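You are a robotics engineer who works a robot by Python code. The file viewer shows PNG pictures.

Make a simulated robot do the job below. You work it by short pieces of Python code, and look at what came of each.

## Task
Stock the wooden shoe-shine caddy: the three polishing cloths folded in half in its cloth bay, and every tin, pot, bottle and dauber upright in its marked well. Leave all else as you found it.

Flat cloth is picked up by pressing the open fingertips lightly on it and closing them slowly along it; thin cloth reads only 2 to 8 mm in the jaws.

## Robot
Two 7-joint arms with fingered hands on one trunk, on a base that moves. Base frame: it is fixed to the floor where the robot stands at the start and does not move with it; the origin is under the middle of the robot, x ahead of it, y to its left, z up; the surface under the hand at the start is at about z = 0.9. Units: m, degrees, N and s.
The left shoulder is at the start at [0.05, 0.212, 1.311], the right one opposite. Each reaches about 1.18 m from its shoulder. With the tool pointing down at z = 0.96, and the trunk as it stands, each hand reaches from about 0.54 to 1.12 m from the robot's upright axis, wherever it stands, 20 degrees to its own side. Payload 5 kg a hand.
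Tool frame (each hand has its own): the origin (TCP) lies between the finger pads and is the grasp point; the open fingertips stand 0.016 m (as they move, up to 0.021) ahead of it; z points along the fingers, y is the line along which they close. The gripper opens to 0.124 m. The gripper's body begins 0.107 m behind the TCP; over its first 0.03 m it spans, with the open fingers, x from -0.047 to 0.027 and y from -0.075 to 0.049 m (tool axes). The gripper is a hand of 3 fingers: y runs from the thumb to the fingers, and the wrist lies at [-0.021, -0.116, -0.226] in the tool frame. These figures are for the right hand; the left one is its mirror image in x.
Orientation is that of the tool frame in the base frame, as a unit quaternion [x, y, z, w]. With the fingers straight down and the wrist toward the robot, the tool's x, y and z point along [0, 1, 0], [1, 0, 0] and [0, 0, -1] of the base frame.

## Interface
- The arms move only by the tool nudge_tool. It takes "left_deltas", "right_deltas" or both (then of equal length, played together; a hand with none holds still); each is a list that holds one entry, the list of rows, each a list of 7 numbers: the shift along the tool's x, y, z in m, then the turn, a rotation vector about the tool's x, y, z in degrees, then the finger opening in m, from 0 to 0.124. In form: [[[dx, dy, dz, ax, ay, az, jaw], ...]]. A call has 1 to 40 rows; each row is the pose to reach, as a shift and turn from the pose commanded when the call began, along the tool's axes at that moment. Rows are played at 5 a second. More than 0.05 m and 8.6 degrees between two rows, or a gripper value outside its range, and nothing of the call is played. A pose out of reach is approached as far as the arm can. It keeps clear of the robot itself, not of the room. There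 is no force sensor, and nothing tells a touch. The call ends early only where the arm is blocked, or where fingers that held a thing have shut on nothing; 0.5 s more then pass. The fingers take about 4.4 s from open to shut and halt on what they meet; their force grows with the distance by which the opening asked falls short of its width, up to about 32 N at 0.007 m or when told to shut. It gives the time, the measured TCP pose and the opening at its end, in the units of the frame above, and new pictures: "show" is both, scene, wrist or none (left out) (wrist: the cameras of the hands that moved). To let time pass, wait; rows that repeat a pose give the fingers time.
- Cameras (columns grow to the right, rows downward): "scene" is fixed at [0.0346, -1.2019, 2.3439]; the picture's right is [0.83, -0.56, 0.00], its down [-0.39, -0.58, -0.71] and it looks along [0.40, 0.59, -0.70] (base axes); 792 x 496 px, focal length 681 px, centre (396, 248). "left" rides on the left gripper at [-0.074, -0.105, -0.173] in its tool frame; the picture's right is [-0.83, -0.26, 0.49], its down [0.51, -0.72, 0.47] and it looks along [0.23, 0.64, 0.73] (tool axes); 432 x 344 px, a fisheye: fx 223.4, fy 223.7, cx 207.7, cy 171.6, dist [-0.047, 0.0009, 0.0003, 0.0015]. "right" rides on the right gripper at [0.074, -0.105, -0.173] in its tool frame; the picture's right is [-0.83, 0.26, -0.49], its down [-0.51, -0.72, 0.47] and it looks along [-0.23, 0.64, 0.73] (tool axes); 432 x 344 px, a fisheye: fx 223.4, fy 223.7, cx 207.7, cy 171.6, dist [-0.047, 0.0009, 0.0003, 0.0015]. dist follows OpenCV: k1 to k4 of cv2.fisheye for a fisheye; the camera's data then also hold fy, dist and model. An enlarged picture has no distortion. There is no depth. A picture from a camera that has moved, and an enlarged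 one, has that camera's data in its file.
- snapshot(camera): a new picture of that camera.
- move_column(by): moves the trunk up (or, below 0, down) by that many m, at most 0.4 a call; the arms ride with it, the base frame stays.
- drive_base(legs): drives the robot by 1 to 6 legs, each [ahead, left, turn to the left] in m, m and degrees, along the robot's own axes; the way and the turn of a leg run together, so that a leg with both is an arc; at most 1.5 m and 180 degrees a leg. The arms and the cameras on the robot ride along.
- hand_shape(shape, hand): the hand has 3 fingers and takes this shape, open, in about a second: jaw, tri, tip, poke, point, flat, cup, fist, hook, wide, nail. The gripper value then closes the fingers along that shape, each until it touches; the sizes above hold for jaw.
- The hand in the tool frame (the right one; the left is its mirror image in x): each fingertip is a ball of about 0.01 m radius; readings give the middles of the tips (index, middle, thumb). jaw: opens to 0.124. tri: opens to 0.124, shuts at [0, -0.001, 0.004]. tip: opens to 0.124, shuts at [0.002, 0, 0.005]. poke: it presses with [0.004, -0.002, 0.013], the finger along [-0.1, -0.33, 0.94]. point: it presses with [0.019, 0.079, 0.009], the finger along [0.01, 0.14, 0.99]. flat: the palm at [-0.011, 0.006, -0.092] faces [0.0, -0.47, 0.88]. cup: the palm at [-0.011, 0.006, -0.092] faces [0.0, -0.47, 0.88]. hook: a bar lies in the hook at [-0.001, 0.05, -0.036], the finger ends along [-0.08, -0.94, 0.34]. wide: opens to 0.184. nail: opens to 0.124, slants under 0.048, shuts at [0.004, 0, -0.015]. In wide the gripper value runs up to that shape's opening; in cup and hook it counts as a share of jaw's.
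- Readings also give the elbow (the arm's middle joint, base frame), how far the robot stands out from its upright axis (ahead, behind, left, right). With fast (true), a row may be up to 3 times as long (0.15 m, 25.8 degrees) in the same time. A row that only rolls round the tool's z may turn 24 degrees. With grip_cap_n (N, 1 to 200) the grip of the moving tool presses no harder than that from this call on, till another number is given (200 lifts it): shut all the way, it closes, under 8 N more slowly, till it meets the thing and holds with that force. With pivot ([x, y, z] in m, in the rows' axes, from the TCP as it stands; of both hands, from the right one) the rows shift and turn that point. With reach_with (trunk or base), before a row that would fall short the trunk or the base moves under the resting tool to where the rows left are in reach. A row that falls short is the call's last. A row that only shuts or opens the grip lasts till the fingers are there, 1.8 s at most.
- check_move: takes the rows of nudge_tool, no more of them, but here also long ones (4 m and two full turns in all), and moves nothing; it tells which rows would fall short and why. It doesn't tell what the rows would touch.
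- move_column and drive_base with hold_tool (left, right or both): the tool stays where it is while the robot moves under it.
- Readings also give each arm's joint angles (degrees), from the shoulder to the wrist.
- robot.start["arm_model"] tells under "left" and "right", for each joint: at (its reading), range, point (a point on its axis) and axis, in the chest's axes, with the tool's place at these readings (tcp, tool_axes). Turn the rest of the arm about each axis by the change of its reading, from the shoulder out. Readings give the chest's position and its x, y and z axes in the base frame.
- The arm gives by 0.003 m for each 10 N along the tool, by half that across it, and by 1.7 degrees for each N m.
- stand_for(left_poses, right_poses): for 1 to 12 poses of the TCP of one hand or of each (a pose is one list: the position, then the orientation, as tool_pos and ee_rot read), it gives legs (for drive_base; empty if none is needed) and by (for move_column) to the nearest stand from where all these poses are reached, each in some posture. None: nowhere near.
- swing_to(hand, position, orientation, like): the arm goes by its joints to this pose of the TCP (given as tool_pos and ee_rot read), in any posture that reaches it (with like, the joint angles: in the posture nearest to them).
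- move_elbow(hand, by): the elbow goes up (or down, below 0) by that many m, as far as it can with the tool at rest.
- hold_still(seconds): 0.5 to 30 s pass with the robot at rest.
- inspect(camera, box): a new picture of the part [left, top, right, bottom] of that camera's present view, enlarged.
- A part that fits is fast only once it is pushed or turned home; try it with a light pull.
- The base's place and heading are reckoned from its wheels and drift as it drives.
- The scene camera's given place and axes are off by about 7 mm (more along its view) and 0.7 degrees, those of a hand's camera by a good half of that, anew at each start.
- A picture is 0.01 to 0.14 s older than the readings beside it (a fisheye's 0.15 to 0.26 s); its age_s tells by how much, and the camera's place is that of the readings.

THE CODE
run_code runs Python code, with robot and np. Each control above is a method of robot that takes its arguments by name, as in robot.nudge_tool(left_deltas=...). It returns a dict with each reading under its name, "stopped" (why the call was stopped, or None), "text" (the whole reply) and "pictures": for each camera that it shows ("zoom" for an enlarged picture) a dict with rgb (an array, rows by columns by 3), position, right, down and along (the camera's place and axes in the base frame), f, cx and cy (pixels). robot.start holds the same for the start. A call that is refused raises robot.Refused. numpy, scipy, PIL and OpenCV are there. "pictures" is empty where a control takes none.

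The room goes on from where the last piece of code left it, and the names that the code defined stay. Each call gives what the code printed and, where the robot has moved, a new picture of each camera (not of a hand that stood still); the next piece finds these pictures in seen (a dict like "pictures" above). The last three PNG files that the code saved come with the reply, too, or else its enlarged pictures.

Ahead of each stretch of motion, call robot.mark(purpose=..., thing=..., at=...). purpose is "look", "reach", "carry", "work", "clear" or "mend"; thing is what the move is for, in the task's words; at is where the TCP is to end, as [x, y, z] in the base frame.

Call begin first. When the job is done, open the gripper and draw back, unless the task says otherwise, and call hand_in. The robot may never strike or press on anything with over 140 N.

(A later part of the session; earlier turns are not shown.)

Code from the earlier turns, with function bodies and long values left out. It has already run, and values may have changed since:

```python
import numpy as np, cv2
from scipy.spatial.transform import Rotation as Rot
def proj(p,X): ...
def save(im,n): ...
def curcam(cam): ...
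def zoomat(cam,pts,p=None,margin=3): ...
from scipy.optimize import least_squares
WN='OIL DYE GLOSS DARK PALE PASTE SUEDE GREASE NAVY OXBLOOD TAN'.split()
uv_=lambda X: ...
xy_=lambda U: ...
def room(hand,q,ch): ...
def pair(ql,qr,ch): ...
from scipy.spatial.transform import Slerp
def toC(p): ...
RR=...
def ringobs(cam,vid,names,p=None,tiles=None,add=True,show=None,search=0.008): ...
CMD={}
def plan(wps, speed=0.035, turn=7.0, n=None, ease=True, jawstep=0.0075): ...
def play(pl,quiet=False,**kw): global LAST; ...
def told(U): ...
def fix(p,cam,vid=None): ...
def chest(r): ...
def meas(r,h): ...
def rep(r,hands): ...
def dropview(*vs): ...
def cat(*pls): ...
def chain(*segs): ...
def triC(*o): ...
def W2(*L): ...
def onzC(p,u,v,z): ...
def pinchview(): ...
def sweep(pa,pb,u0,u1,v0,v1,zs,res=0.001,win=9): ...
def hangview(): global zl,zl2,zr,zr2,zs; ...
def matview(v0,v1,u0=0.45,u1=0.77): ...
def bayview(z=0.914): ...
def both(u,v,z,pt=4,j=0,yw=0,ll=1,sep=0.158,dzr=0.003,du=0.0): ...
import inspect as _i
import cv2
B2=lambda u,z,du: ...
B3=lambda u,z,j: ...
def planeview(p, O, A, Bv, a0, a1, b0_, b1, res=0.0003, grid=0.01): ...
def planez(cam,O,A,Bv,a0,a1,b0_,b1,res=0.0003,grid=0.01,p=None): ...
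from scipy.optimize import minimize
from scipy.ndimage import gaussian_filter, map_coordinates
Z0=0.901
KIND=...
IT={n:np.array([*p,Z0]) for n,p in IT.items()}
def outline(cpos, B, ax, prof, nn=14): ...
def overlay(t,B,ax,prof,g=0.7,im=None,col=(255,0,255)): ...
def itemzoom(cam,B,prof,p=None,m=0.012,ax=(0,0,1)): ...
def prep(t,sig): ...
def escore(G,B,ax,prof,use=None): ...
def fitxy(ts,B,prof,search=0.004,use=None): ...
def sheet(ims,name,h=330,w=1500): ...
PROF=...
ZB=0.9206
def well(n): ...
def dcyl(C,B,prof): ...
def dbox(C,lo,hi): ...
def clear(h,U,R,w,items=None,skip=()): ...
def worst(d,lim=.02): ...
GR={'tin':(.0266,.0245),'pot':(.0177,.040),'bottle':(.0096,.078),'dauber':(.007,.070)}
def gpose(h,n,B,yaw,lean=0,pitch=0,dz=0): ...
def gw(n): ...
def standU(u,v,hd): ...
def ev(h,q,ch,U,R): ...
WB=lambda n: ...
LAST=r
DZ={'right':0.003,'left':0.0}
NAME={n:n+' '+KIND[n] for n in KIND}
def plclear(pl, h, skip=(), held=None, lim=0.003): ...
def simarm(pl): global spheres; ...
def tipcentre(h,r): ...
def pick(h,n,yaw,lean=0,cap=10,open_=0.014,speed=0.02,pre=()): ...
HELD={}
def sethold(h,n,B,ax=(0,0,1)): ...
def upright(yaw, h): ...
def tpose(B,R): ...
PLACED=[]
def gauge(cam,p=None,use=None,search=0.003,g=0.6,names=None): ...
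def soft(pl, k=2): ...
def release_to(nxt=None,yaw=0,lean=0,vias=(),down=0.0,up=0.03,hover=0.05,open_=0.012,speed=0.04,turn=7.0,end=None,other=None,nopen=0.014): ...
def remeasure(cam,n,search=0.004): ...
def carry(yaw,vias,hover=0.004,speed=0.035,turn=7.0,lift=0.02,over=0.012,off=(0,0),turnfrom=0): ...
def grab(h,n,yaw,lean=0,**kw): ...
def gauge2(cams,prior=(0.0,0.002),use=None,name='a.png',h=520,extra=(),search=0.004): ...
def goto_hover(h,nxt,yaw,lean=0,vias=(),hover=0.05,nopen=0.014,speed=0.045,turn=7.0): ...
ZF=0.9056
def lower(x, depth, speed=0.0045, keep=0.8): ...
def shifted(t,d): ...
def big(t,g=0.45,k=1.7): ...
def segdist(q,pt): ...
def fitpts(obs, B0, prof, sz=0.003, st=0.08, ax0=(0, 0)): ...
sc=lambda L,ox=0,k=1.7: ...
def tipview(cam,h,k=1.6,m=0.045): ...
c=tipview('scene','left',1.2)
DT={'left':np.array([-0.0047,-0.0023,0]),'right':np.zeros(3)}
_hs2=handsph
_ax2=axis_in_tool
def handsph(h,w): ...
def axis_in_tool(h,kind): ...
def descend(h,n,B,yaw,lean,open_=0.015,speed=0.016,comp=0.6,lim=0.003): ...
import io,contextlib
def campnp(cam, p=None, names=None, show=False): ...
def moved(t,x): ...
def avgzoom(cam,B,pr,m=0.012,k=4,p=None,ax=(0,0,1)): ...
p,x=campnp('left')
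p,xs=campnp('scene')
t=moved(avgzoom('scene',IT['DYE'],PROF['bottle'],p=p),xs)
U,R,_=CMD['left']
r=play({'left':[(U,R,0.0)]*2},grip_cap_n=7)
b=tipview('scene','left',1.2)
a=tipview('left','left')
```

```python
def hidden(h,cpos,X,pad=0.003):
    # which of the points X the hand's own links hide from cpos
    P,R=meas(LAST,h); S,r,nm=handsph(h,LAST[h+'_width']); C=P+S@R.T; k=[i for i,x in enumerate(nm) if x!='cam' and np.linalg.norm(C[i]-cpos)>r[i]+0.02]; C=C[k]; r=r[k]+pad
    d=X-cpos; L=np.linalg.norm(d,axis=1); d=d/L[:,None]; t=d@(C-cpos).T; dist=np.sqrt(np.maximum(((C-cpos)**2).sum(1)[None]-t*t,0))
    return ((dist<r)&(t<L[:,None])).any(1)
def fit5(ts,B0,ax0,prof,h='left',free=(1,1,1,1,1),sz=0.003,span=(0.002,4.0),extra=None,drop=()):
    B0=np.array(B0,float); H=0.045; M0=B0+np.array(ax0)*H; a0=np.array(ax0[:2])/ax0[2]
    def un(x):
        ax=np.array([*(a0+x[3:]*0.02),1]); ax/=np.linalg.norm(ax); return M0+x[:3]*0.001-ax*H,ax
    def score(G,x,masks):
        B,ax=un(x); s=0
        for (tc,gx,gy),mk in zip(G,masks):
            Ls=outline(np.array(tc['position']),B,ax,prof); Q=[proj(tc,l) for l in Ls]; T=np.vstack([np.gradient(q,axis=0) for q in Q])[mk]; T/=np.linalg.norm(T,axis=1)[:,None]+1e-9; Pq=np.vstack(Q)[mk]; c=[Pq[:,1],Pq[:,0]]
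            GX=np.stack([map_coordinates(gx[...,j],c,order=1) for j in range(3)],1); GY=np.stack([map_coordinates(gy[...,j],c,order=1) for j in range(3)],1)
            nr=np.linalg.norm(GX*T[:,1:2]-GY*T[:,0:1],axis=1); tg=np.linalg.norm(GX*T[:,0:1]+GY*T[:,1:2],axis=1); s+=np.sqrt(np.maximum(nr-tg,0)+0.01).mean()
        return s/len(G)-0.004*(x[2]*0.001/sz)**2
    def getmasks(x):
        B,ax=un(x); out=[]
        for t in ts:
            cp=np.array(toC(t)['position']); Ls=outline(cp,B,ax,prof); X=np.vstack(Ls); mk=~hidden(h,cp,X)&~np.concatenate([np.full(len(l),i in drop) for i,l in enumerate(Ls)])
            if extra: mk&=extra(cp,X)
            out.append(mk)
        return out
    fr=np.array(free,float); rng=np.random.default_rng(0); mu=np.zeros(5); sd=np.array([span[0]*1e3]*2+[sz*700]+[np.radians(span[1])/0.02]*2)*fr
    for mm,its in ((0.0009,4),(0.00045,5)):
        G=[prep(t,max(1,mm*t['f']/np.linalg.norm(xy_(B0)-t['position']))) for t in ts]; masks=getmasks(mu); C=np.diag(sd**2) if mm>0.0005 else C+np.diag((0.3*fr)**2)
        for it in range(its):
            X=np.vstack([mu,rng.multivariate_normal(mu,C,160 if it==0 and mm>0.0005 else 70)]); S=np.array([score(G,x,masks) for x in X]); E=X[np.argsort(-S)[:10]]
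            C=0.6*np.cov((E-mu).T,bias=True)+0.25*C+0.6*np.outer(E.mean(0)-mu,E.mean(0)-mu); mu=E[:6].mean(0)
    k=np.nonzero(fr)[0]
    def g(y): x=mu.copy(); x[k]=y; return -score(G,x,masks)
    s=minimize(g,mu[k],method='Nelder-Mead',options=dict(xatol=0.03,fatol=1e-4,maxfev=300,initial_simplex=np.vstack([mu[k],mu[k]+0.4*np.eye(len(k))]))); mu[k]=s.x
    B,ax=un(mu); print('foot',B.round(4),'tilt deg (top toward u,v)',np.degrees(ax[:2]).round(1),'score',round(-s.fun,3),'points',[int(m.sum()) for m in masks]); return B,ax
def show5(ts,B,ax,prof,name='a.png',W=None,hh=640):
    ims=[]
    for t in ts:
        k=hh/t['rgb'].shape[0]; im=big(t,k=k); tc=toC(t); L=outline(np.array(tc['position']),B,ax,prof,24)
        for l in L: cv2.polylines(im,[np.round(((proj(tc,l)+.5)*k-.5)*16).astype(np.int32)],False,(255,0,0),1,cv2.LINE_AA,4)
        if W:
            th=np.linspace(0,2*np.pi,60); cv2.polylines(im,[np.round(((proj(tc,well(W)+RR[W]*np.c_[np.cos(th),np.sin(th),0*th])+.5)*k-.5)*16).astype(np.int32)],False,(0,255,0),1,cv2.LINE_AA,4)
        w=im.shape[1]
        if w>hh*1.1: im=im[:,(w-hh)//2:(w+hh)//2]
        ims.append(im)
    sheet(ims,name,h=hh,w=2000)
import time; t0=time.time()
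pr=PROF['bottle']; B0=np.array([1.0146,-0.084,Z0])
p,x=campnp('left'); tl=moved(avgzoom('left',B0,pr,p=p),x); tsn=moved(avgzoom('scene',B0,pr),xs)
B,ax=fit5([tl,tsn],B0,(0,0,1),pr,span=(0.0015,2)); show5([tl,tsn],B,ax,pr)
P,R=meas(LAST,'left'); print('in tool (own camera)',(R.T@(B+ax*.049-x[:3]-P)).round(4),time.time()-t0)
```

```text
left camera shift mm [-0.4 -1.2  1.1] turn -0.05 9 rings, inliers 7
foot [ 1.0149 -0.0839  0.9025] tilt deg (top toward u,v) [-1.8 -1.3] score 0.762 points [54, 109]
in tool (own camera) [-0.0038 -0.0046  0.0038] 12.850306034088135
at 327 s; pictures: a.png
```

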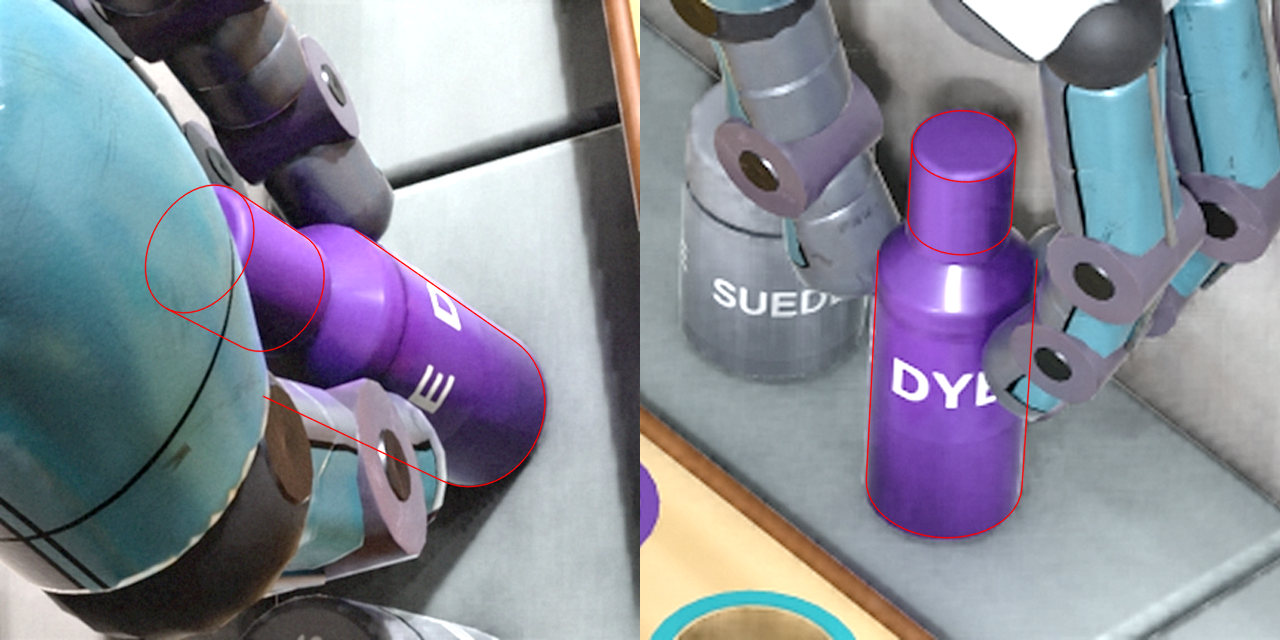

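```python
DT['left']=np.array([-0.0036,-0.0023,0])
sethold('left','DYE',B-x[:3],ax); print(HELD)
U,R,_=CMD['left']; pl={'left':[(U+d,R,0.0) for d in ([0,0,.003],[-.001,0,.008],[-.003,0,.012],[-.004,0,.013])]}
robot.mark(purpose='carry',thing=NAME['DYE'],at=told(pl['left'][-1][0])); r=play(pl); print(tipcentre('left',r))
def inhand(cams=('left','scene'),W=None,span=(0.0015,2.5),sz=0.002,drop=(),name='a.png'):
    h,n=HELD['h'],HELD['n']; pr=PROF[KIND[n]]; P,R=meas(LAST,h); ts=[]; xo=None
    for c in cams:
        p,x=campnp(c)
        if c==h: xo=x; B0=P+R@HELD['b']+x[:3]; ax0=R@HELD['a']
        ts.append(moved(avgzoom(c,B0,pr,p=p,ax=ax0),x))
    B,ax=fit5(ts,B0,ax0,pr,h,span=span,sz=sz,drop=drop); show5(ts,B,ax,pr,name,W)
    g=GR[KIND[n]][1]; old=HELD['b']+HELD['a']*g; sethold(h,n,B-xo[:3],ax); HELD['x']=xo; new=HELD['b']+HELD['a']*g
    print('grip point in tool mm',((new-DT[h])*1000).round(1),'moved',((new-old)*1000).round(1),'axis in tool deg',np.degrees(HELD['a'][:2]).round(1))
    if W: print('foot minus well mm',((B-well(W))*1000).round(1))
    return B,ax,ts
B,ax,ts=inhand()
```

```text
{'h': 'left', 'n': 'DYE', 'b': array([-0.006341  , -0.00498763,  0.05274416]), 'a': array([ 0.05231271,  0.00864769, -0.99859331])}
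t 328.0 chest [0.1194, -0.2413, 1.3178]
left U [ 1.015  -0.0872  0.9668] err mm [ 1.   0.  -0.6] deg [-0.   0.2  0. ] w 0.0214 q [85.1, 6.9, -19.6, 38.1, 53.9, -83.1, -69.5] elbow [0.542 0.033 1.142]
   tips [[-0.0082, 0.0198, 0.005], [0.0166, 0.0141, 0.0056], [-0.0002, -0.0255, 0.0034]] z [0.9511, 0.9526, 0.9534]
(array([-0.0002, -0.0021]), 0.0134)
left camera shift mm [ 0.5 -0.4  0. ] turn -0.1 10 rings, inliers 10
scene camera shift mm [-0.8  0.6 -0.1] turn -0.04 11 rings, inliers 11
foot [ 1.0122 -0.0833  0.9141] tilt deg (top toward u,v) [-1.9 -1.3] score 0.791 points [56, 112]
grip point in tool mm [-0.4 -2.3  3.4] moved [-0.2 -0.  -0.4] axis in tool deg [2.6 0.6]
at 328 s; pictures: scene, left, a.png
```

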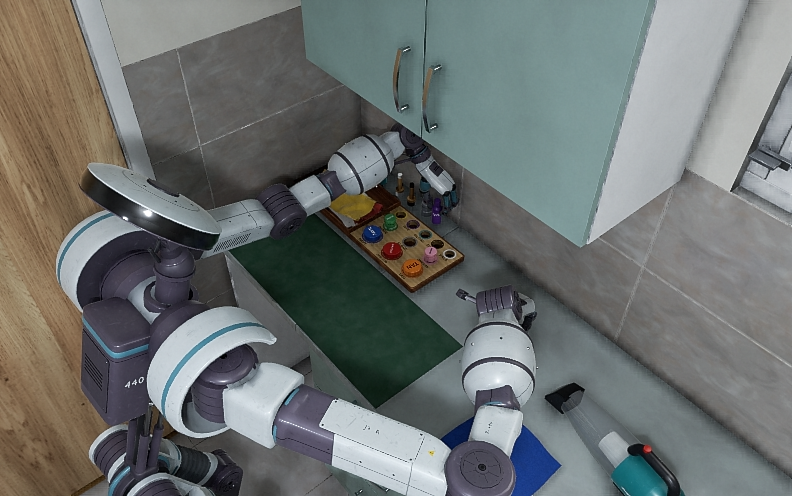

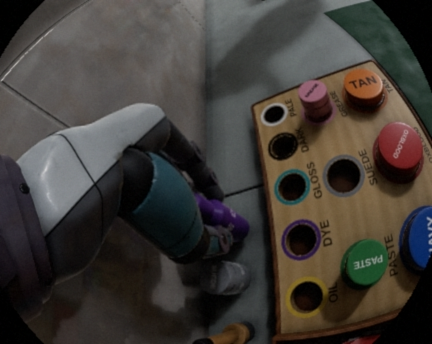

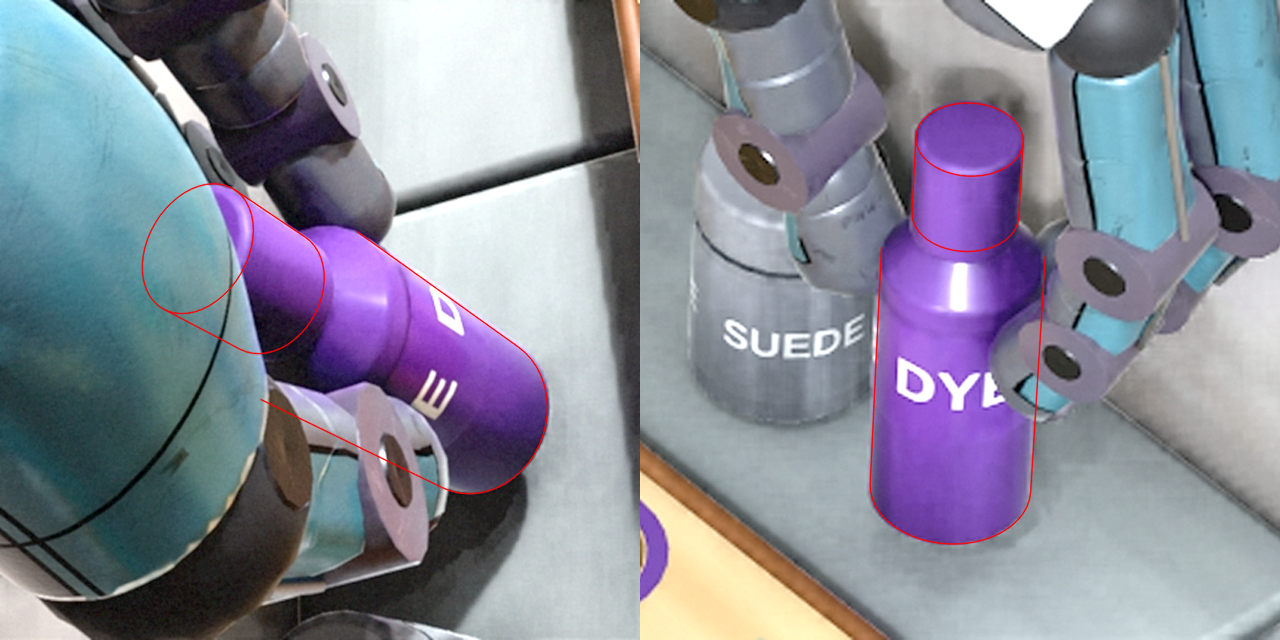

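```python
r=carry(-62,[[0.985,-0.074,0.937]],lift=0.014,hover=0.004,speed=0.022,over=0.009,off=-HELD['x'][:2])
if r and not r['stopped']: B,ax,ts=inhand(W='DYE')
```

```text
rows 9 {('l', 'back'): (0.032, 'wrist', 0)} {'left': [72.0, 13.0, -17.0, 65.0, 52.0, -89.0, -51.0]}
  near: [(0.0111, 'wall', 'palm', 0)]
t 330.1 chest [0.1192, -0.2412, 1.3179]
left U [ 0.9461 -0.057   0.9771] err mm [ 1.   0.  -0.1] deg [-0.   0.3 -0. ] w 0.019 q [72.5, 13.3, -16.8, 64.8, 52.3, -88.8, -50.6] elbow [0.485 0.084 1.055]
   tips [[-0.0082, 0.0195, 0.0048], [0.0166, 0.0141, 0.0056], [0.0, -0.0249, 0.0038]] z [0.9621, 0.9623, 0.9631]
left camera shift mm [-1.1 -1.1  0.7] turn -0.0 11 rings, inliers 10
scene camera shift mm [-1.   0.7 -0. ] turn -0.04 11 rings, inliers 11
foot [ 0.9397 -0.0561  0.9246] tilt deg (top toward u,v) [-0.3  0.6] score 0.9 points [61, 113]
grip point in tool mm [-0.2 -2.6  4. ] moved [ 0.2 -0.3  0.6] axis in tool deg [ 2.4 -0.2]
foot minus well mm [-0.3 -0.9  3.8]
at 330 s; pictures: scene, left, a.png
```

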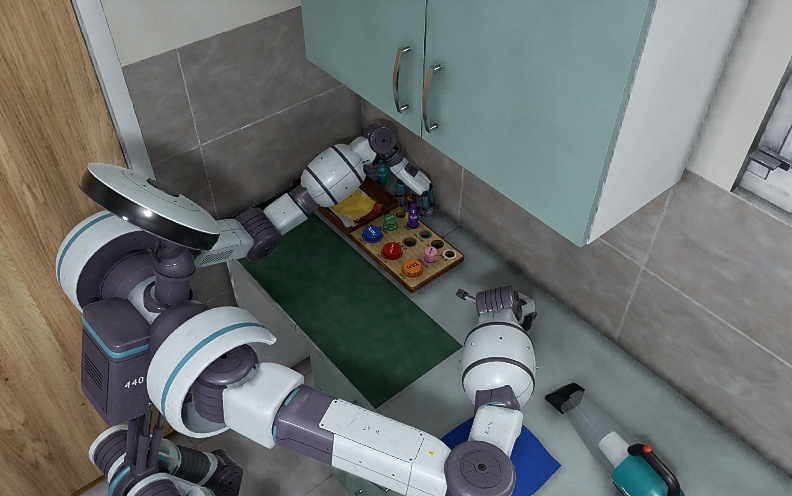

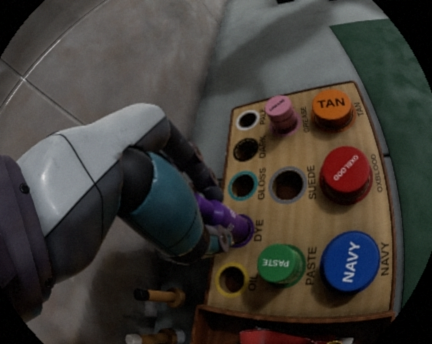

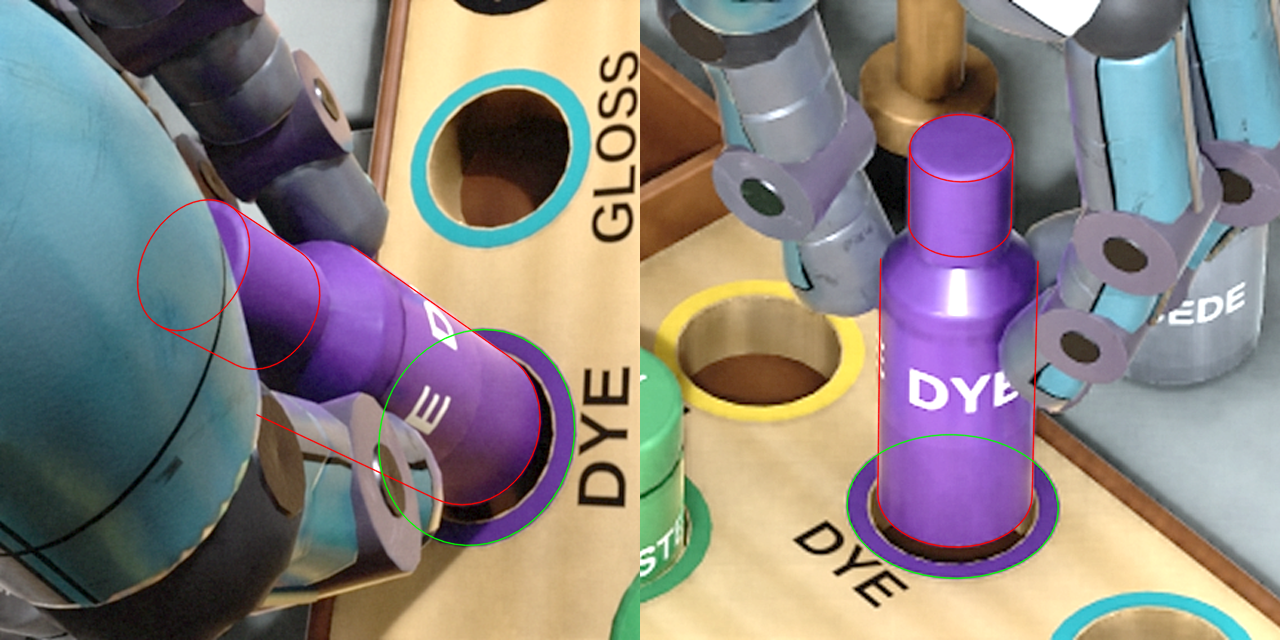

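```python
r=lower([-0.0003,-0.0009,0.0003],0.012,keep=0.9)
B,ax,ts=inhand(W='DYE',drop=(2,))
```

```text
near: []
t 331.6 chest [0.1194, -0.2412, 1.3179]
left U [ 0.9458 -0.0561  0.9617] err mm [0.3 0.1 0.2] deg [-0.   0.3 -0. ] w 0.019 q [71.7, 13.3, -16.8, 64.2, 52.2, -87.7, -51.5] elbow [0.481 0.083 1.049]
   tips [[-0.0082, 0.0195, 0.0048], [0.0166, 0.0141, 0.0056], [0.0, -0.0249, 0.0038]] z [0.9467, 0.9469, 0.9477]
left camera shift mm [-0.9 -1.2  0.1] turn -0.02 11 rings, inliers 10
scene camera shift mm [-1.2  0.6  0.1] turn -0.05 10 rings, inliers 10
foot [ 0.9401 -0.0553  0.9092] tilt deg (top toward u,v) [-0.6  0.6] score 0.856 points [47, 97]
grip point in tool mm [-0.  -2.4  3.4] moved [ 0.2  0.2 -0.3] axis in tool deg [ 2.2 -0.3]
foot minus well mm [  0.   -0.1 -11.6]
at 332 s; pictures: scene, left, a.png
```

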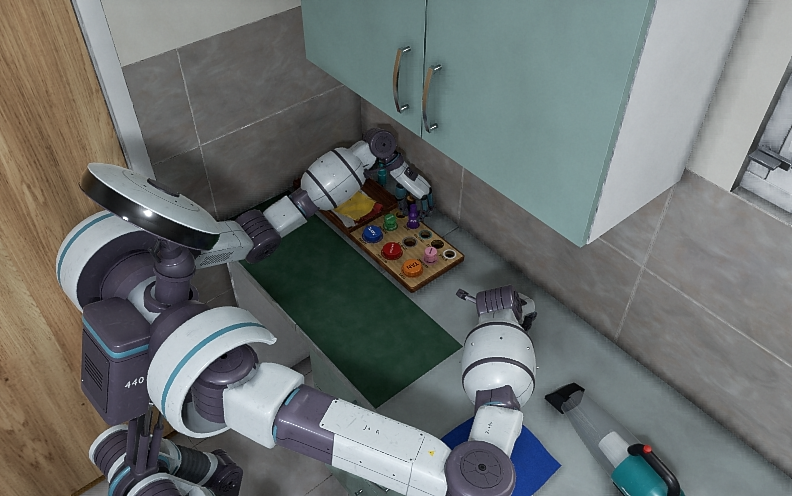

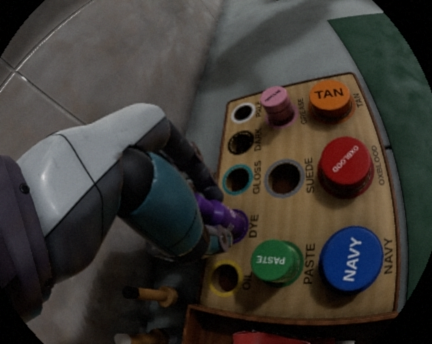

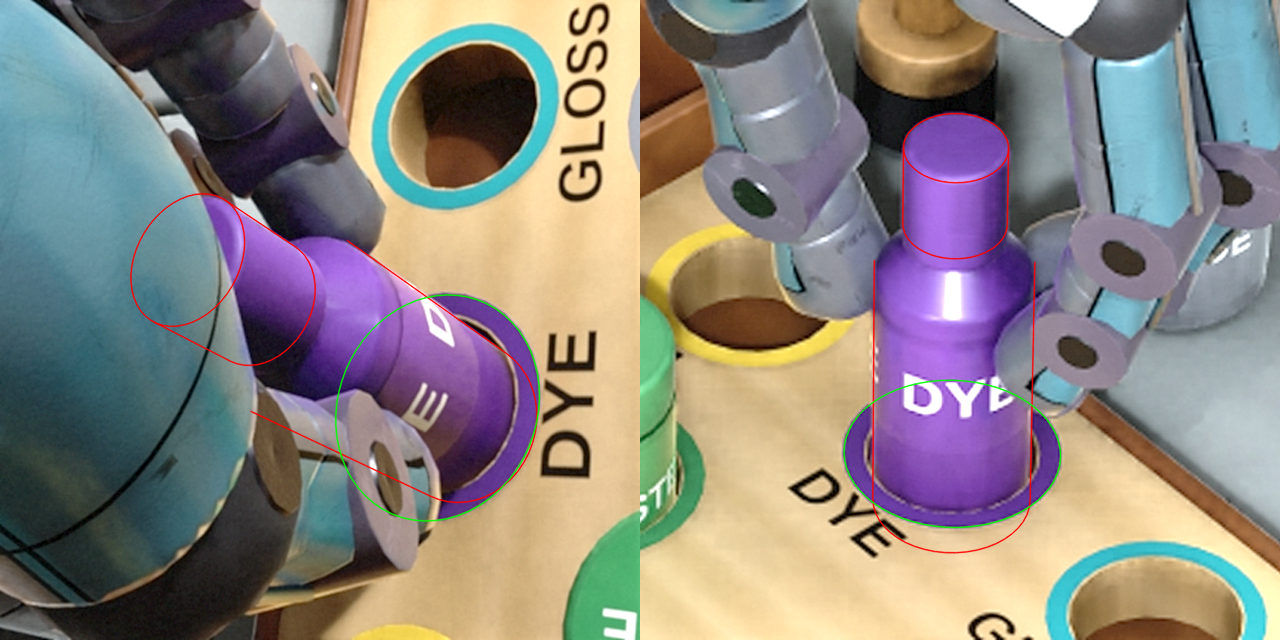

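```python
B,_=remeasure('scene','PALE'); IT['PALE']=B+[-0.0009,0.0006,0]; B,_=remeasure('scene','DARK') if False else (IT['DARK'],0)
IT['PALE']=np.array([1.0165,0.0992,Z0])
def release_to(nxt=None,yaw=0,lean=0,vias=(),down=0.0,up=0.03,hover=0.05,open_=0.012,speed=0.04,turn=7.0,end=None,nopen=0.014,fr=None,dry=False):
    h,n=HELD['h'],HELD['n']; Pc,Rc,_=CMD[h]; w=gw(n)+open_; U=Pc-[0,0,down]
    keep=IT[n].copy(); IT[n]=np.array([*well(n)[:2],ZF])
    m=int(np.ceil(down/0.004)); p1={h:[(Pc-[0,0,down*(i+1)/m],Rc,0.0) for i in range(m)]+[(U,Rc,w)]}
    if nxt: Un,Rn=gpose(h,nxt,IT[nxt],yaw,lean,dz=DZ[h]+hover); wn=gw(nxt)+nopen
    else: Un,Rn,wn=end
    pts=[U+[0,0,up*0.55],U+[0,0,up]]+[np.array(v) for v in vias]+[np.array(Un)]
    s=np.r_[0,np.cumsum(np.linalg.norm(np.diff(np.array(pts)[:,:2],axis=0),axis=1))]; s=s/max(s[-1],1e-9); sl=Slerp([0,1],Rot.from_matrix([Rc,Rn]))
    if fr is not None: s=np.array([0,0]+list(fr)+[1])
    wp={h:[(p,sl(t).as_matrix(),w+(wn-w)*t) for p,t in zip(pts,s)]}
    c0=list(CMD[h]); CMD[h]=[U,Rc,w]; p2=soft(plan(wp,speed=speed,turn=turn,jawstep=0.0054),2); CMD[h]=c0
    k=sum(1 for x in p2[h] if np.linalg.norm((x[0]-U)[:2])<0.001)
    ok=simarm(p2)&plclear({h:p1[h]+p2[h][:k]},h,skip=[n],lim=0.002)&plclear({h:p2[h][k:]},h)
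    if not ok or dry: IT[n]=keep; print('NOT PLAYED'); return
    robot.mark(purpose='clear',thing=NAME[n],at=told(U+[0,0,up])); r=play(p1,quiet=True); PLACED.append(n); HELD.clear()
    print('opened',r[h+'_width'],'err',((meas(r,h)[0]-U)*1000).round(1))
    if r[h+'_width']<w-0.005: r=play({h:[(U,Rc,w)]},quiet=True); print('opened',r[h+'_width'])
    robot.mark(purpose='reach' if nxt else 'clear',thing=NAME[nxt or n],at=told(Un)); return play(p2)
r=release_to('PALE',68,-7,vias=[[0.955,0.02,1.03],[0.99,0.08,1.028]],fr=[0.45,0.85],down=0.0032,up=0.06,hover=0.052,nopen=0.017,speed=0.03)
```

```text
scene PALE [1.0171 0.104  0.901 ] [0.  5.1 0. ] 0.3
  rows 29 {('l', 'top'): (0.048, 'elbow', 14)} {'left': [76.0, 5.0, -9.0, 60.0, -21.0, -94.0, 64.0]}
  near: []
  near: [(0.0081, 'wall', 'pip', 24)]
opened 0.0346 err [ 0.3 -0.  -0.1]
t 339.3 chest [0.1196, -0.241, 1.3174]
left U [1.0162 0.1007 1.0129] err mm [ 0.2 -0.1 -0.2] deg [-0.2  0.1  0.3] w 0.0228 q [77.6, 9.0, -17.0, 59.4, -12.9, -95.6, 68.7] elbow [0.512 0.05  1.086]
   tips [[-0.0086, 0.0209, 0.0052], [0.0159, 0.0211, 0.0047], [-0.001, -0.0236, 0.0049]] z [0.9987, 0.9962, 0.9982]
at 339 s; pictures: scene, left, 1452_zoom.png
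```

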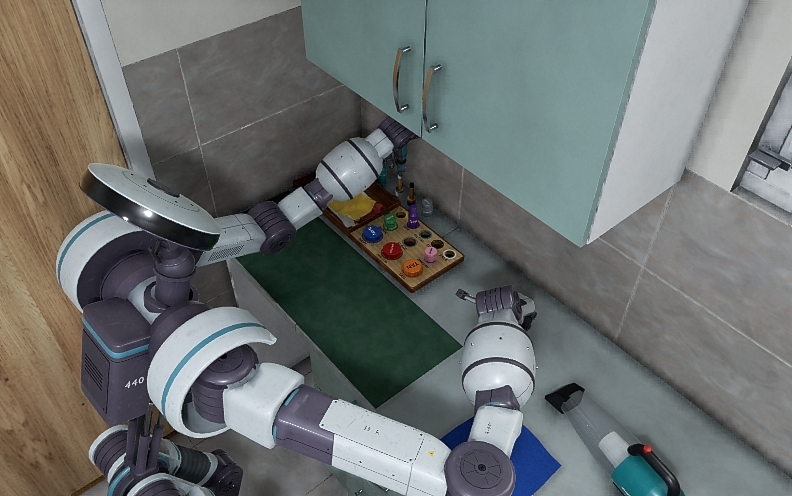

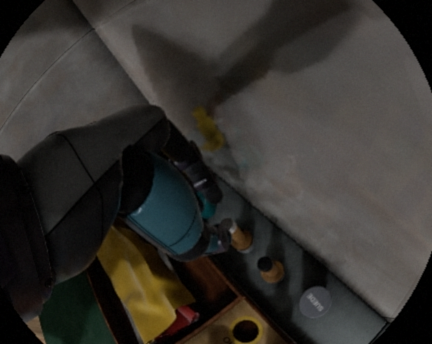

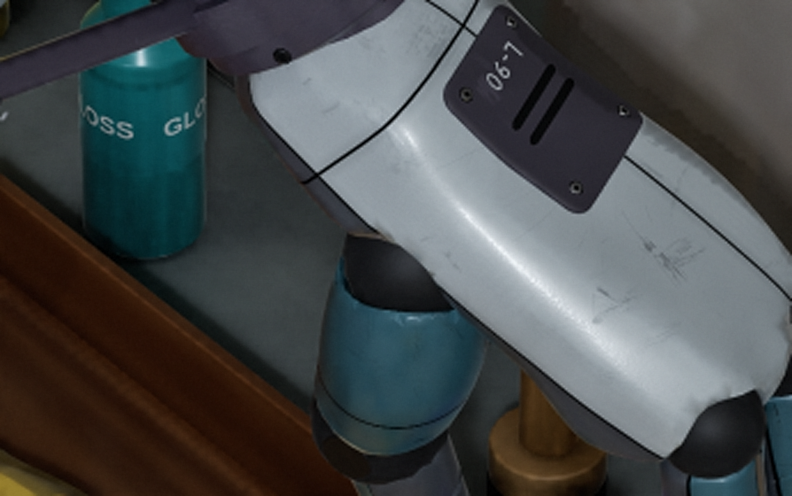

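```python
def own(h,n,search=0.004,p=None):
    pr=PROF[KIND[n]]; t=avgzoom(h,IT[n],pr,p=p); B,ax=fit5([t],IT[n],(0,0,1),pr,h,free=(1,1,0,0,0),span=(search/2,1)); print(n,'vs map mm',((B-IT[n])*1000).round(1)); return B,t
p=curcam('left'); ims=[]; OW={}
for n in ('PALE','DARK','SUEDE'):
    B,t=own('left',n,p=p); OW[n]=B; t2=dict(t); t2['rgb']=big(t,k=1); ims.append(overlay(t2,B,(0,0,1),PROF[KIND[n]],1,col=(255,0,0)))
sheet(ims,'a.png',h=490)
_,a=remeasure('scene','DYE'); _,b=remeasure('scene','DARK'); _,c=remeasure('scene','SUEDE'); sheet([a,tipview('scene','left',1)],'b.png',h=460)
print(ringobs('left','t',['OIL'],add=False))
```

```text
foot [1.0216 0.0938 0.901 ] tilt deg (top toward u,v) [0. 0.] score 0.876 points [121]
PALE vs map mm [ 5.1 -5.4  0. ]
foot [1.0203 0.034  0.901 ] tilt deg (top toward u,v) [0. 0.] score 1.015 points [163]
DARK vs map mm [ 4.9 -5.   0. ]
foot [ 1.0275 -0.0325  0.901 ] tilt deg (top toward u,v) [0. 0.] score 0.816 points [103]
SUEDE vs map mm [ 5.8 -4.6  0. ]
scene DYE [ 0.9408 -0.0537  0.9056] [0.8 1.5 0. ] 0.74
scene DARK [1.0153 0.0394 0.901 ] [-0.2  0.4  0. ] 0.96
scene SUEDE [ 1.0216 -0.0275  0.901 ] [-0.2  0.4  0. ] 0.93
OIL [ 5.5 -4.8] 0.0206 0.94 | 
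{'OIL': (array([ 0.945515  , -0.00219285,  0.92083888]), np.float64(0.020593999999999998), 0.9363146627773863)}
at 339 s; pictures: a.png, b.png
```

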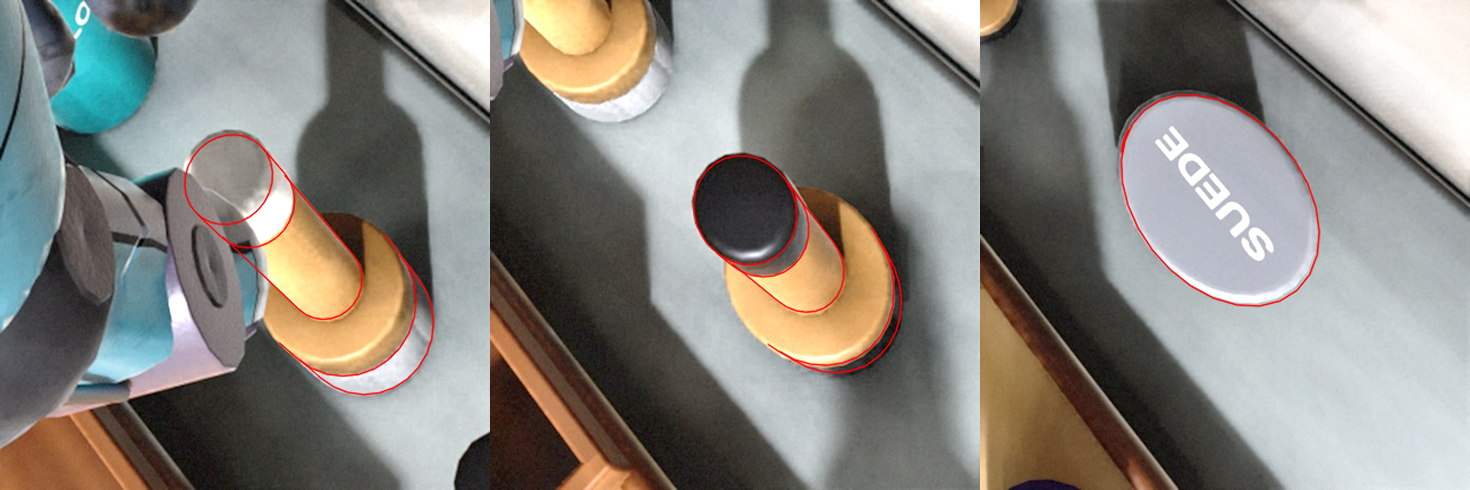

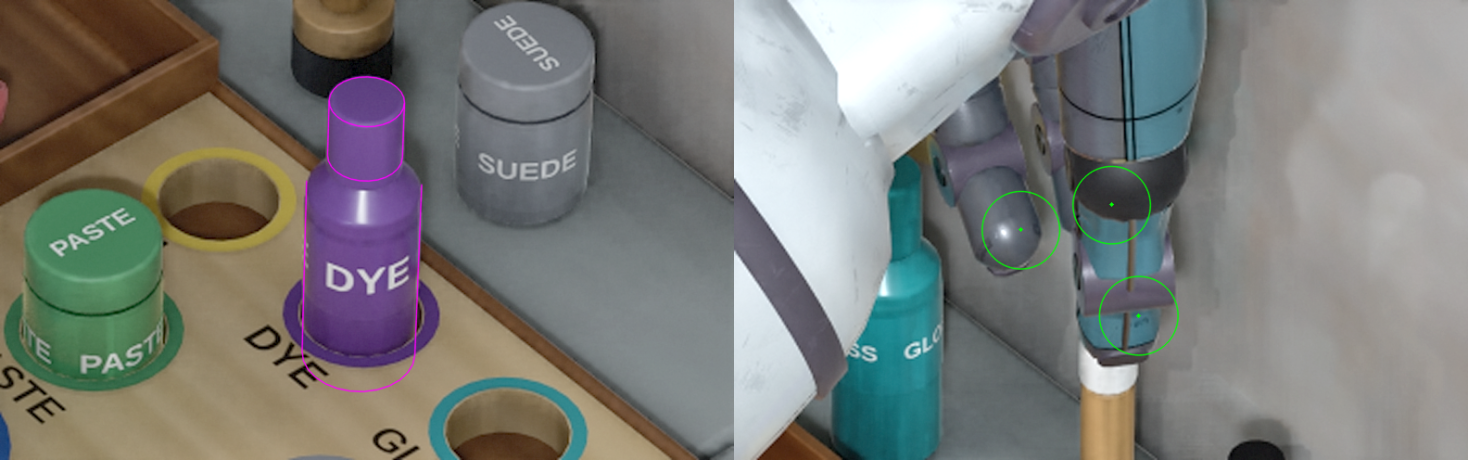

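```python
DT['left']=np.array([-0.0030,-0.0023,0])
SHT={-67:(-.0007,-.001),-10:(-.0008,.0005),68:(-.0052,.005)}
def SH(h,R):
    if h=='right': return np.zeros(3)
    y=np.degrees(np.arctan2(R[1,1],R[0,1])); k=sorted(SHT); return np.array([np.interp(y,k,[SHT[i][j] for i in k]) for j in (0,1)]+[0])
_plclear=plclear
def plclear(pl,h,**kw): return _plclear({h:[(U+SH(h,R),R,j) for U,R,j in pl[h]]},h,**kw)
def descend(h,n,B,yaw,lean,open_=0.015,speed=0.016,comp=0.6,lim=0.003,aim=(0,0)):
    U,R=gpose(h,n,B,yaw,lean,dz=DZ[h]); w=gw(n)+open_; P,_=meas(LAST,h); e=(P-CMD[h][0])*[comp,comp,0]; U=U-e-R@[*aim,0]
    top_=CMD[h][0][2]-U[2]
    pl=soft(plan({h:[(U+[0,0,top_-0.010],R,w),(U,R,w)]},speed=speed),2)
    if not (simarm(pl)&plclear(pl,h,skip=[n],lim=lim)): print('NOT PLAYED'); return
    robot.mark(purpose='reach',thing=NAME[n],at=told(U)); r=play(pl)
    P,R=meas(r,h); pr=PROF[KIND[n]]; t=avgzoom(h,B,pr); Bf,_=fit5([t],B,(0,0,1),pr,h,free=(1,1,0,0,0),span=(0.001,1))
    g=R.T@(Bf+[0,0,GR[KIND[n]][1]]-P)-axis_in_tool(h,KIND[n]); print('item vs before',((Bf-B)*1000).round(1),'off the aim in tool axes, mm',(g*1000).round(1))
    t['rgb']=big(t,k=1); return overlay(t,Bf,(0,0,1),pr,1,col=(255,0,0))
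a=descend('left','PALE',OW['PALE'],68,-7,open_=0.017,aim=(-0.0005,-0.001))
b=tipview('scene','left',1.2); sheet([a,b],'a.png',h=560)
```

```text
rows 8 {} {'left': [76.0, 8.0, -18.0, 56.0, -13.0, -91.0, 71.0]}
  near: [(0.0084, 'wall', 'pip', 1), (0.0139, 'DARK', 'tip_ip', 4), (0.0145, 'GLOSS', 'pip', 7)]
t 341.2 chest [0.1196, -0.241, 1.3173]
left U [1.0217 0.0962 0.9605] err mm [ 0.3 -0.1 -0.6] deg [-0.1  0.2  0.2] w 0.0228 q [75.7, 8.1, -17.1, 55.8, -13.8, -90.9, 70.8] elbow [0.506 0.042 1.072]
   tips [[-0.0086, 0.0209, 0.0052], [0.0159, 0.0211, 0.0047], [-0.001, -0.0236, 0.0049]] z [0.9463, 0.9439, 0.9458]
foot [1.0215 0.0936 0.901 ] tilt deg (top toward u,v) [0. 0.] score 0.857 points [75]
item vs before [-0.1 -0.2  0. ] off the aim in tool axes, mm [-0.5 -1.2 -0.6]
at 341 s; pictures: scene, left, a.png
```

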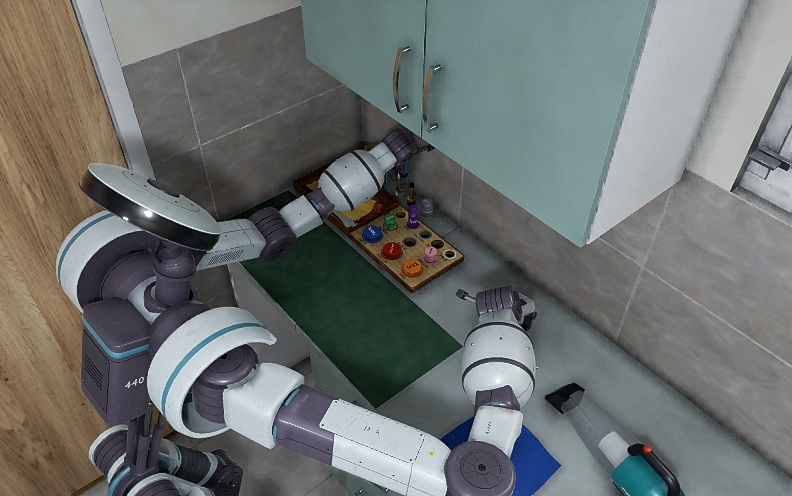

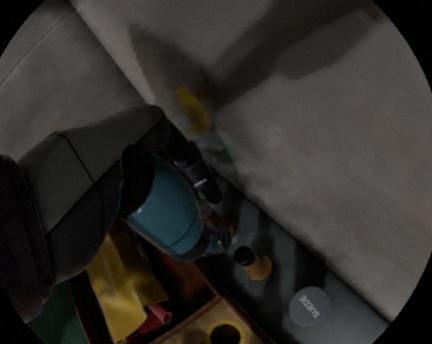

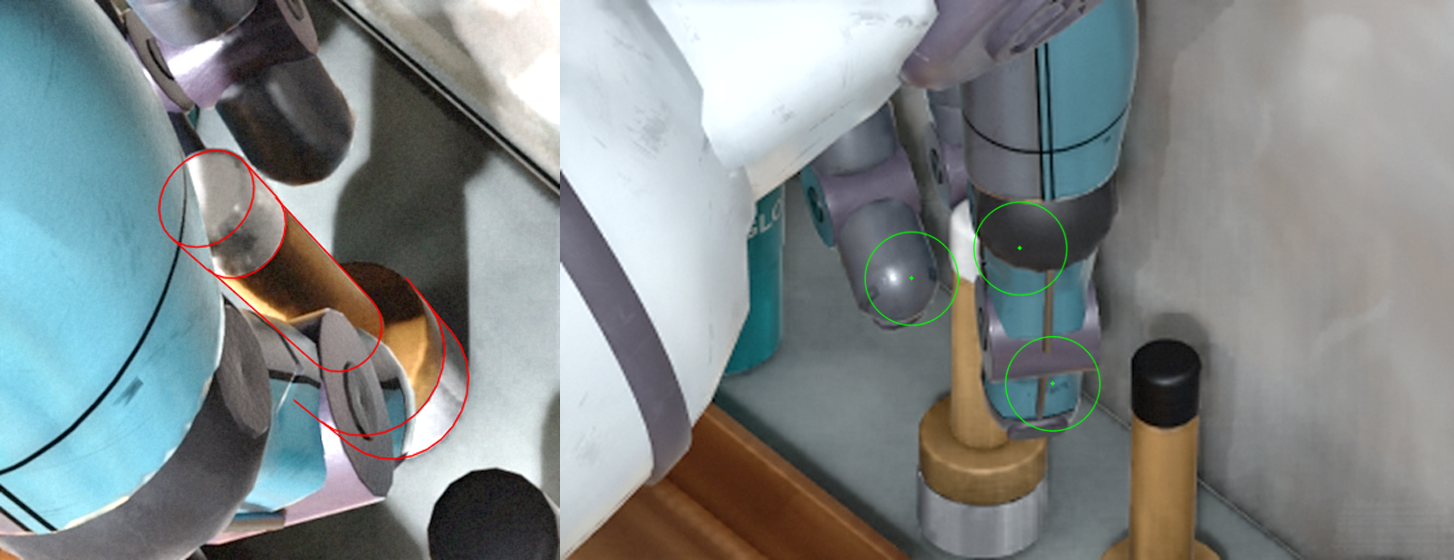

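```python
src=_i.getsource(inhand).replace("name='a.png'):","name='a.png',xown=None):").replace("p,x=campnp(c)","p,x=(curcam(c),np.array(xown)) if (c==h and xown is not None) else campnp(c)"); exec(src)
def close(h,n,Bown,cap=7):
    U,R,_=CMD[h]; r=play({h:[(U,R,0.0)]*2},grip_cap_n=cap); print('tips centre',tipcentre(h,r)); sethold(h,n,Bown); return r
r=close('left','PALE',OW['PALE'])
XO=[-0.0051,0.0052,0,0]
B,ax,ts=inhand(xown=XO,span=(0.002,3.5))
```

```text
t 342.5 chest [0.1197, -0.2409, 1.3173]
left U [1.0218 0.0962 0.9606] err mm [ 0.4 -0.1 -0.5] deg [-0.1  0.2  0.2] w 0.0034 q [75.7, 8.1, -17.1, 55.9, -13.8, -91.0, 70.8] elbow [0.506 0.042 1.072]
   tips [[-0.0086, 0.0111, 0.0056], [0.0156, 0.0138, 0.0047], [-0.0007, -0.0112, 0.0026]] z [0.946, 0.944, 0.9481]
tips centre (array([0.0045, 0.0032]), 0.0053)
scene camera shift mm [-0.9  0.7 -0.1] turn -0.04 11 rings, inliers 11
foot [1.0168 0.0987 0.9016] tilt deg (top toward u,v) [-0.9  3.1] score 0.858 points [11, 113]
grip point in tool mm [4.1 2.3 3. ] moved [ 1.5  2.3 -0.7] axis in tool deg [-4.9  2.3]
at 343 s; pictures: scene, left, a.png
```

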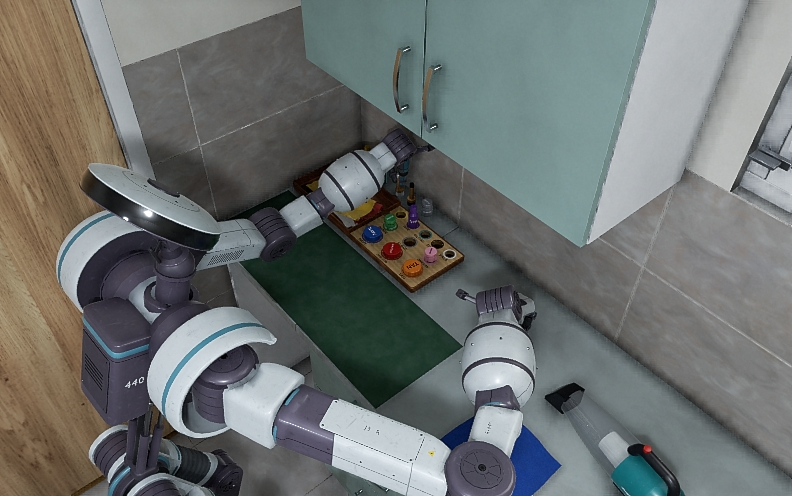

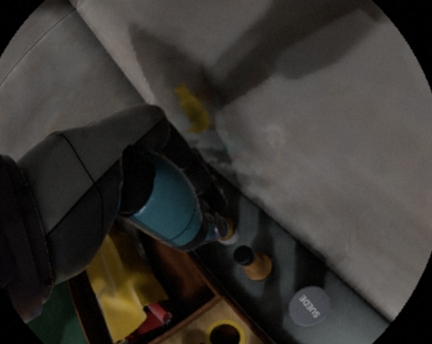

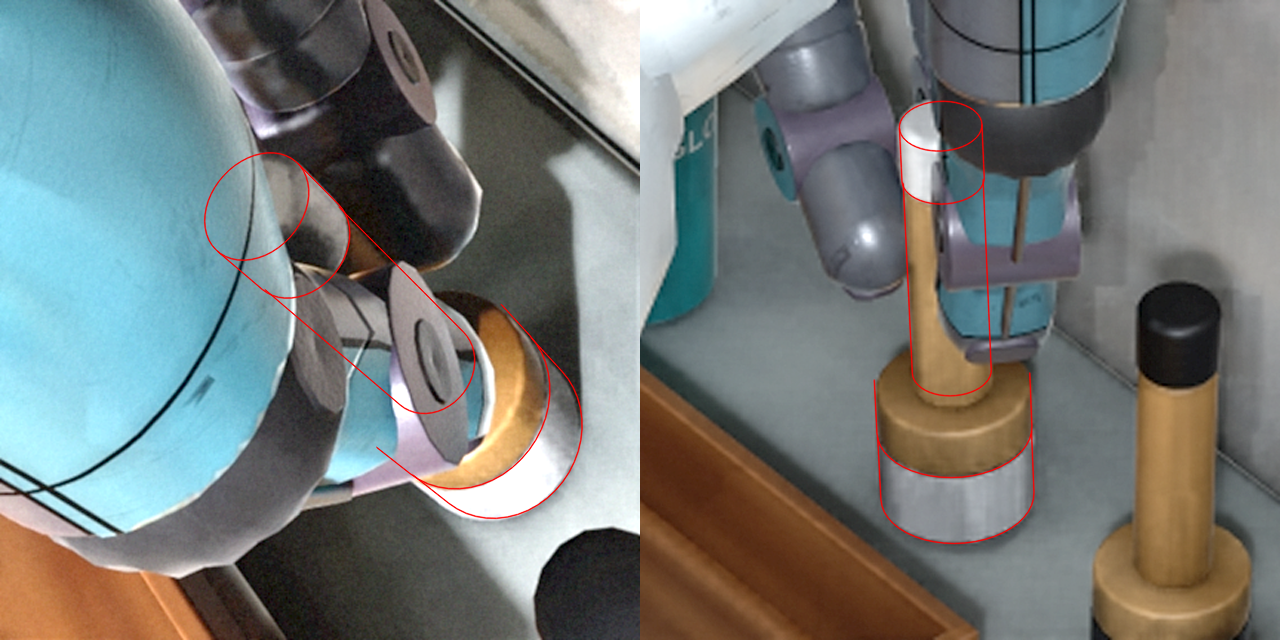

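```python
_hid=hidden
def hidden(h,cpos,X,pad=-0.0005): return _hid(h,cpos-HELD.get('x',np.zeros(4))[:3]*(1 if HELD else 0),X-HELD.get('x',np.zeros(4))[:3],pad)
q=LAST['left_joint angles']; ch=chest(LAST)
for y in (75,60,45,20,0):
    q2,e,m,j,sd=ev('left',q,ch,*gpose('left','PALE',WB('PALE'),y)); print(y,np.round(q2),round(e,4),m.round(),j,room('left',q2,ch)['top'],pair(q2,LAST['right_joint angles'],ch))
r=carry(72,[[1.0,0.088,0.965],[0.975,0.02,1.002],[0.955,-0.09,1.003],[0.946,-0.19,0.97]],lift=0.025,hover=0.005,speed=0.032,over=0.014,off=(0.005,-0.005))
if r and not r['stopped']: B,ax,ts=inhand(W='PALE',span=(0.002,3))
```

```text
75 [  75.  -13.  -26.   55.  -24. -113.   87.] 0.0 2.0 6 (0.083, 'hand') (0.174, 'fore', 'cam')
60 [  72.  -10.  -29.   64.  -21. -108.   75.] 0.0 7.0 6 (0.082, 'elbow') (0.188, 'fore', 'cam')
45 [  70.   -6.  -31.   70.  -15. -103.   63.] 0.0 12.0 6 (0.062, 'elbow') (0.197, 'cam', 'hand')
20 [ 67.  -1. -31.  78.  -3. -93.  44.] 0.0 22.0 6 (0.043, 'elbow') (0.203, 'cam', 'hand')
0 [ 67.   3. -31.  80.  10. -86.  27.] 0.0 26.0 2 (0.04, 'elbow') (0.225, 'cam', 'cam')
  rows 20 {('l', 'lim'): (0.5, 'j6', 12)} {'left': [74.0, -12.0, -29.0, 61.0, -25.0, -111.0, 87.0]}
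  near: [(0.0094, 'wall', 'palm', 0), (0.0097, 'i_DYE', 'item', 8)]
NOT PLAYED
at 343 s; pictures: none, as the robot has not moved
```

```python
r=carry(-22,[[0.995,0.088,0.965],[0.965,0.02,1.003],[0.95,-0.09,1.004],[0.944,-0.19,0.97]],lift=0.025,hover=0.005,speed=0.032,over=0.014,off=(0.0008,0),turnfrom=1)
if r and not r['stopped']: B,ax,ts=inhand(W='PALE',span=(0.002,3))
```

```text
rows 22 {('l', 'top'): (0.045, 'elbow', 20)} {'left': [68.0, 6.0, -27.0, 79.0, 29.0, -80.0, 5.0]}
  near: [(0.0094, 'wall', 'palm', 0), (0.0107, 'i_DYE', 'item', 9)]
t 347.4 chest [0.1197, -0.241, 1.3172]
left U [ 0.9414 -0.2209  0.9848] err mm [0.9 0.3 0.1] deg [ 0.  -0.1 -0. ] w 0.0012 q [71.8, 12.5, -37.1, 79.0, 36.7, -75.4, 12.1] elbow [0.482 0.066 1.041]
   tips [[-0.008, 0.0076, 0.0038], [0.0154, 0.0121, 0.0052], [-0.0011, -0.011, 0.0041]] z [0.972, 0.9688, 0.9704]
left camera shift mm [-0.8  1.6 -1.5] turn 0.03 8 rings, inliers 8
scene camera shift mm [-0.6  0.7 -0.2] turn -0.03 11 rings, inliers 11
foot [ 0.9389 -0.2199  0.9255] tilt deg (top toward u,v) [2.2 3.4] score 1.008 points [99, 132]
grip point in tool mm [5.8 1.7 1.7] moved [ 1.7 -0.6 -1.3] axis in tool deg [-0.8  3.2]
foot minus well mm [-1.2  0.5  4.6]
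at 347 s; pictures: scene, left, a.png
```

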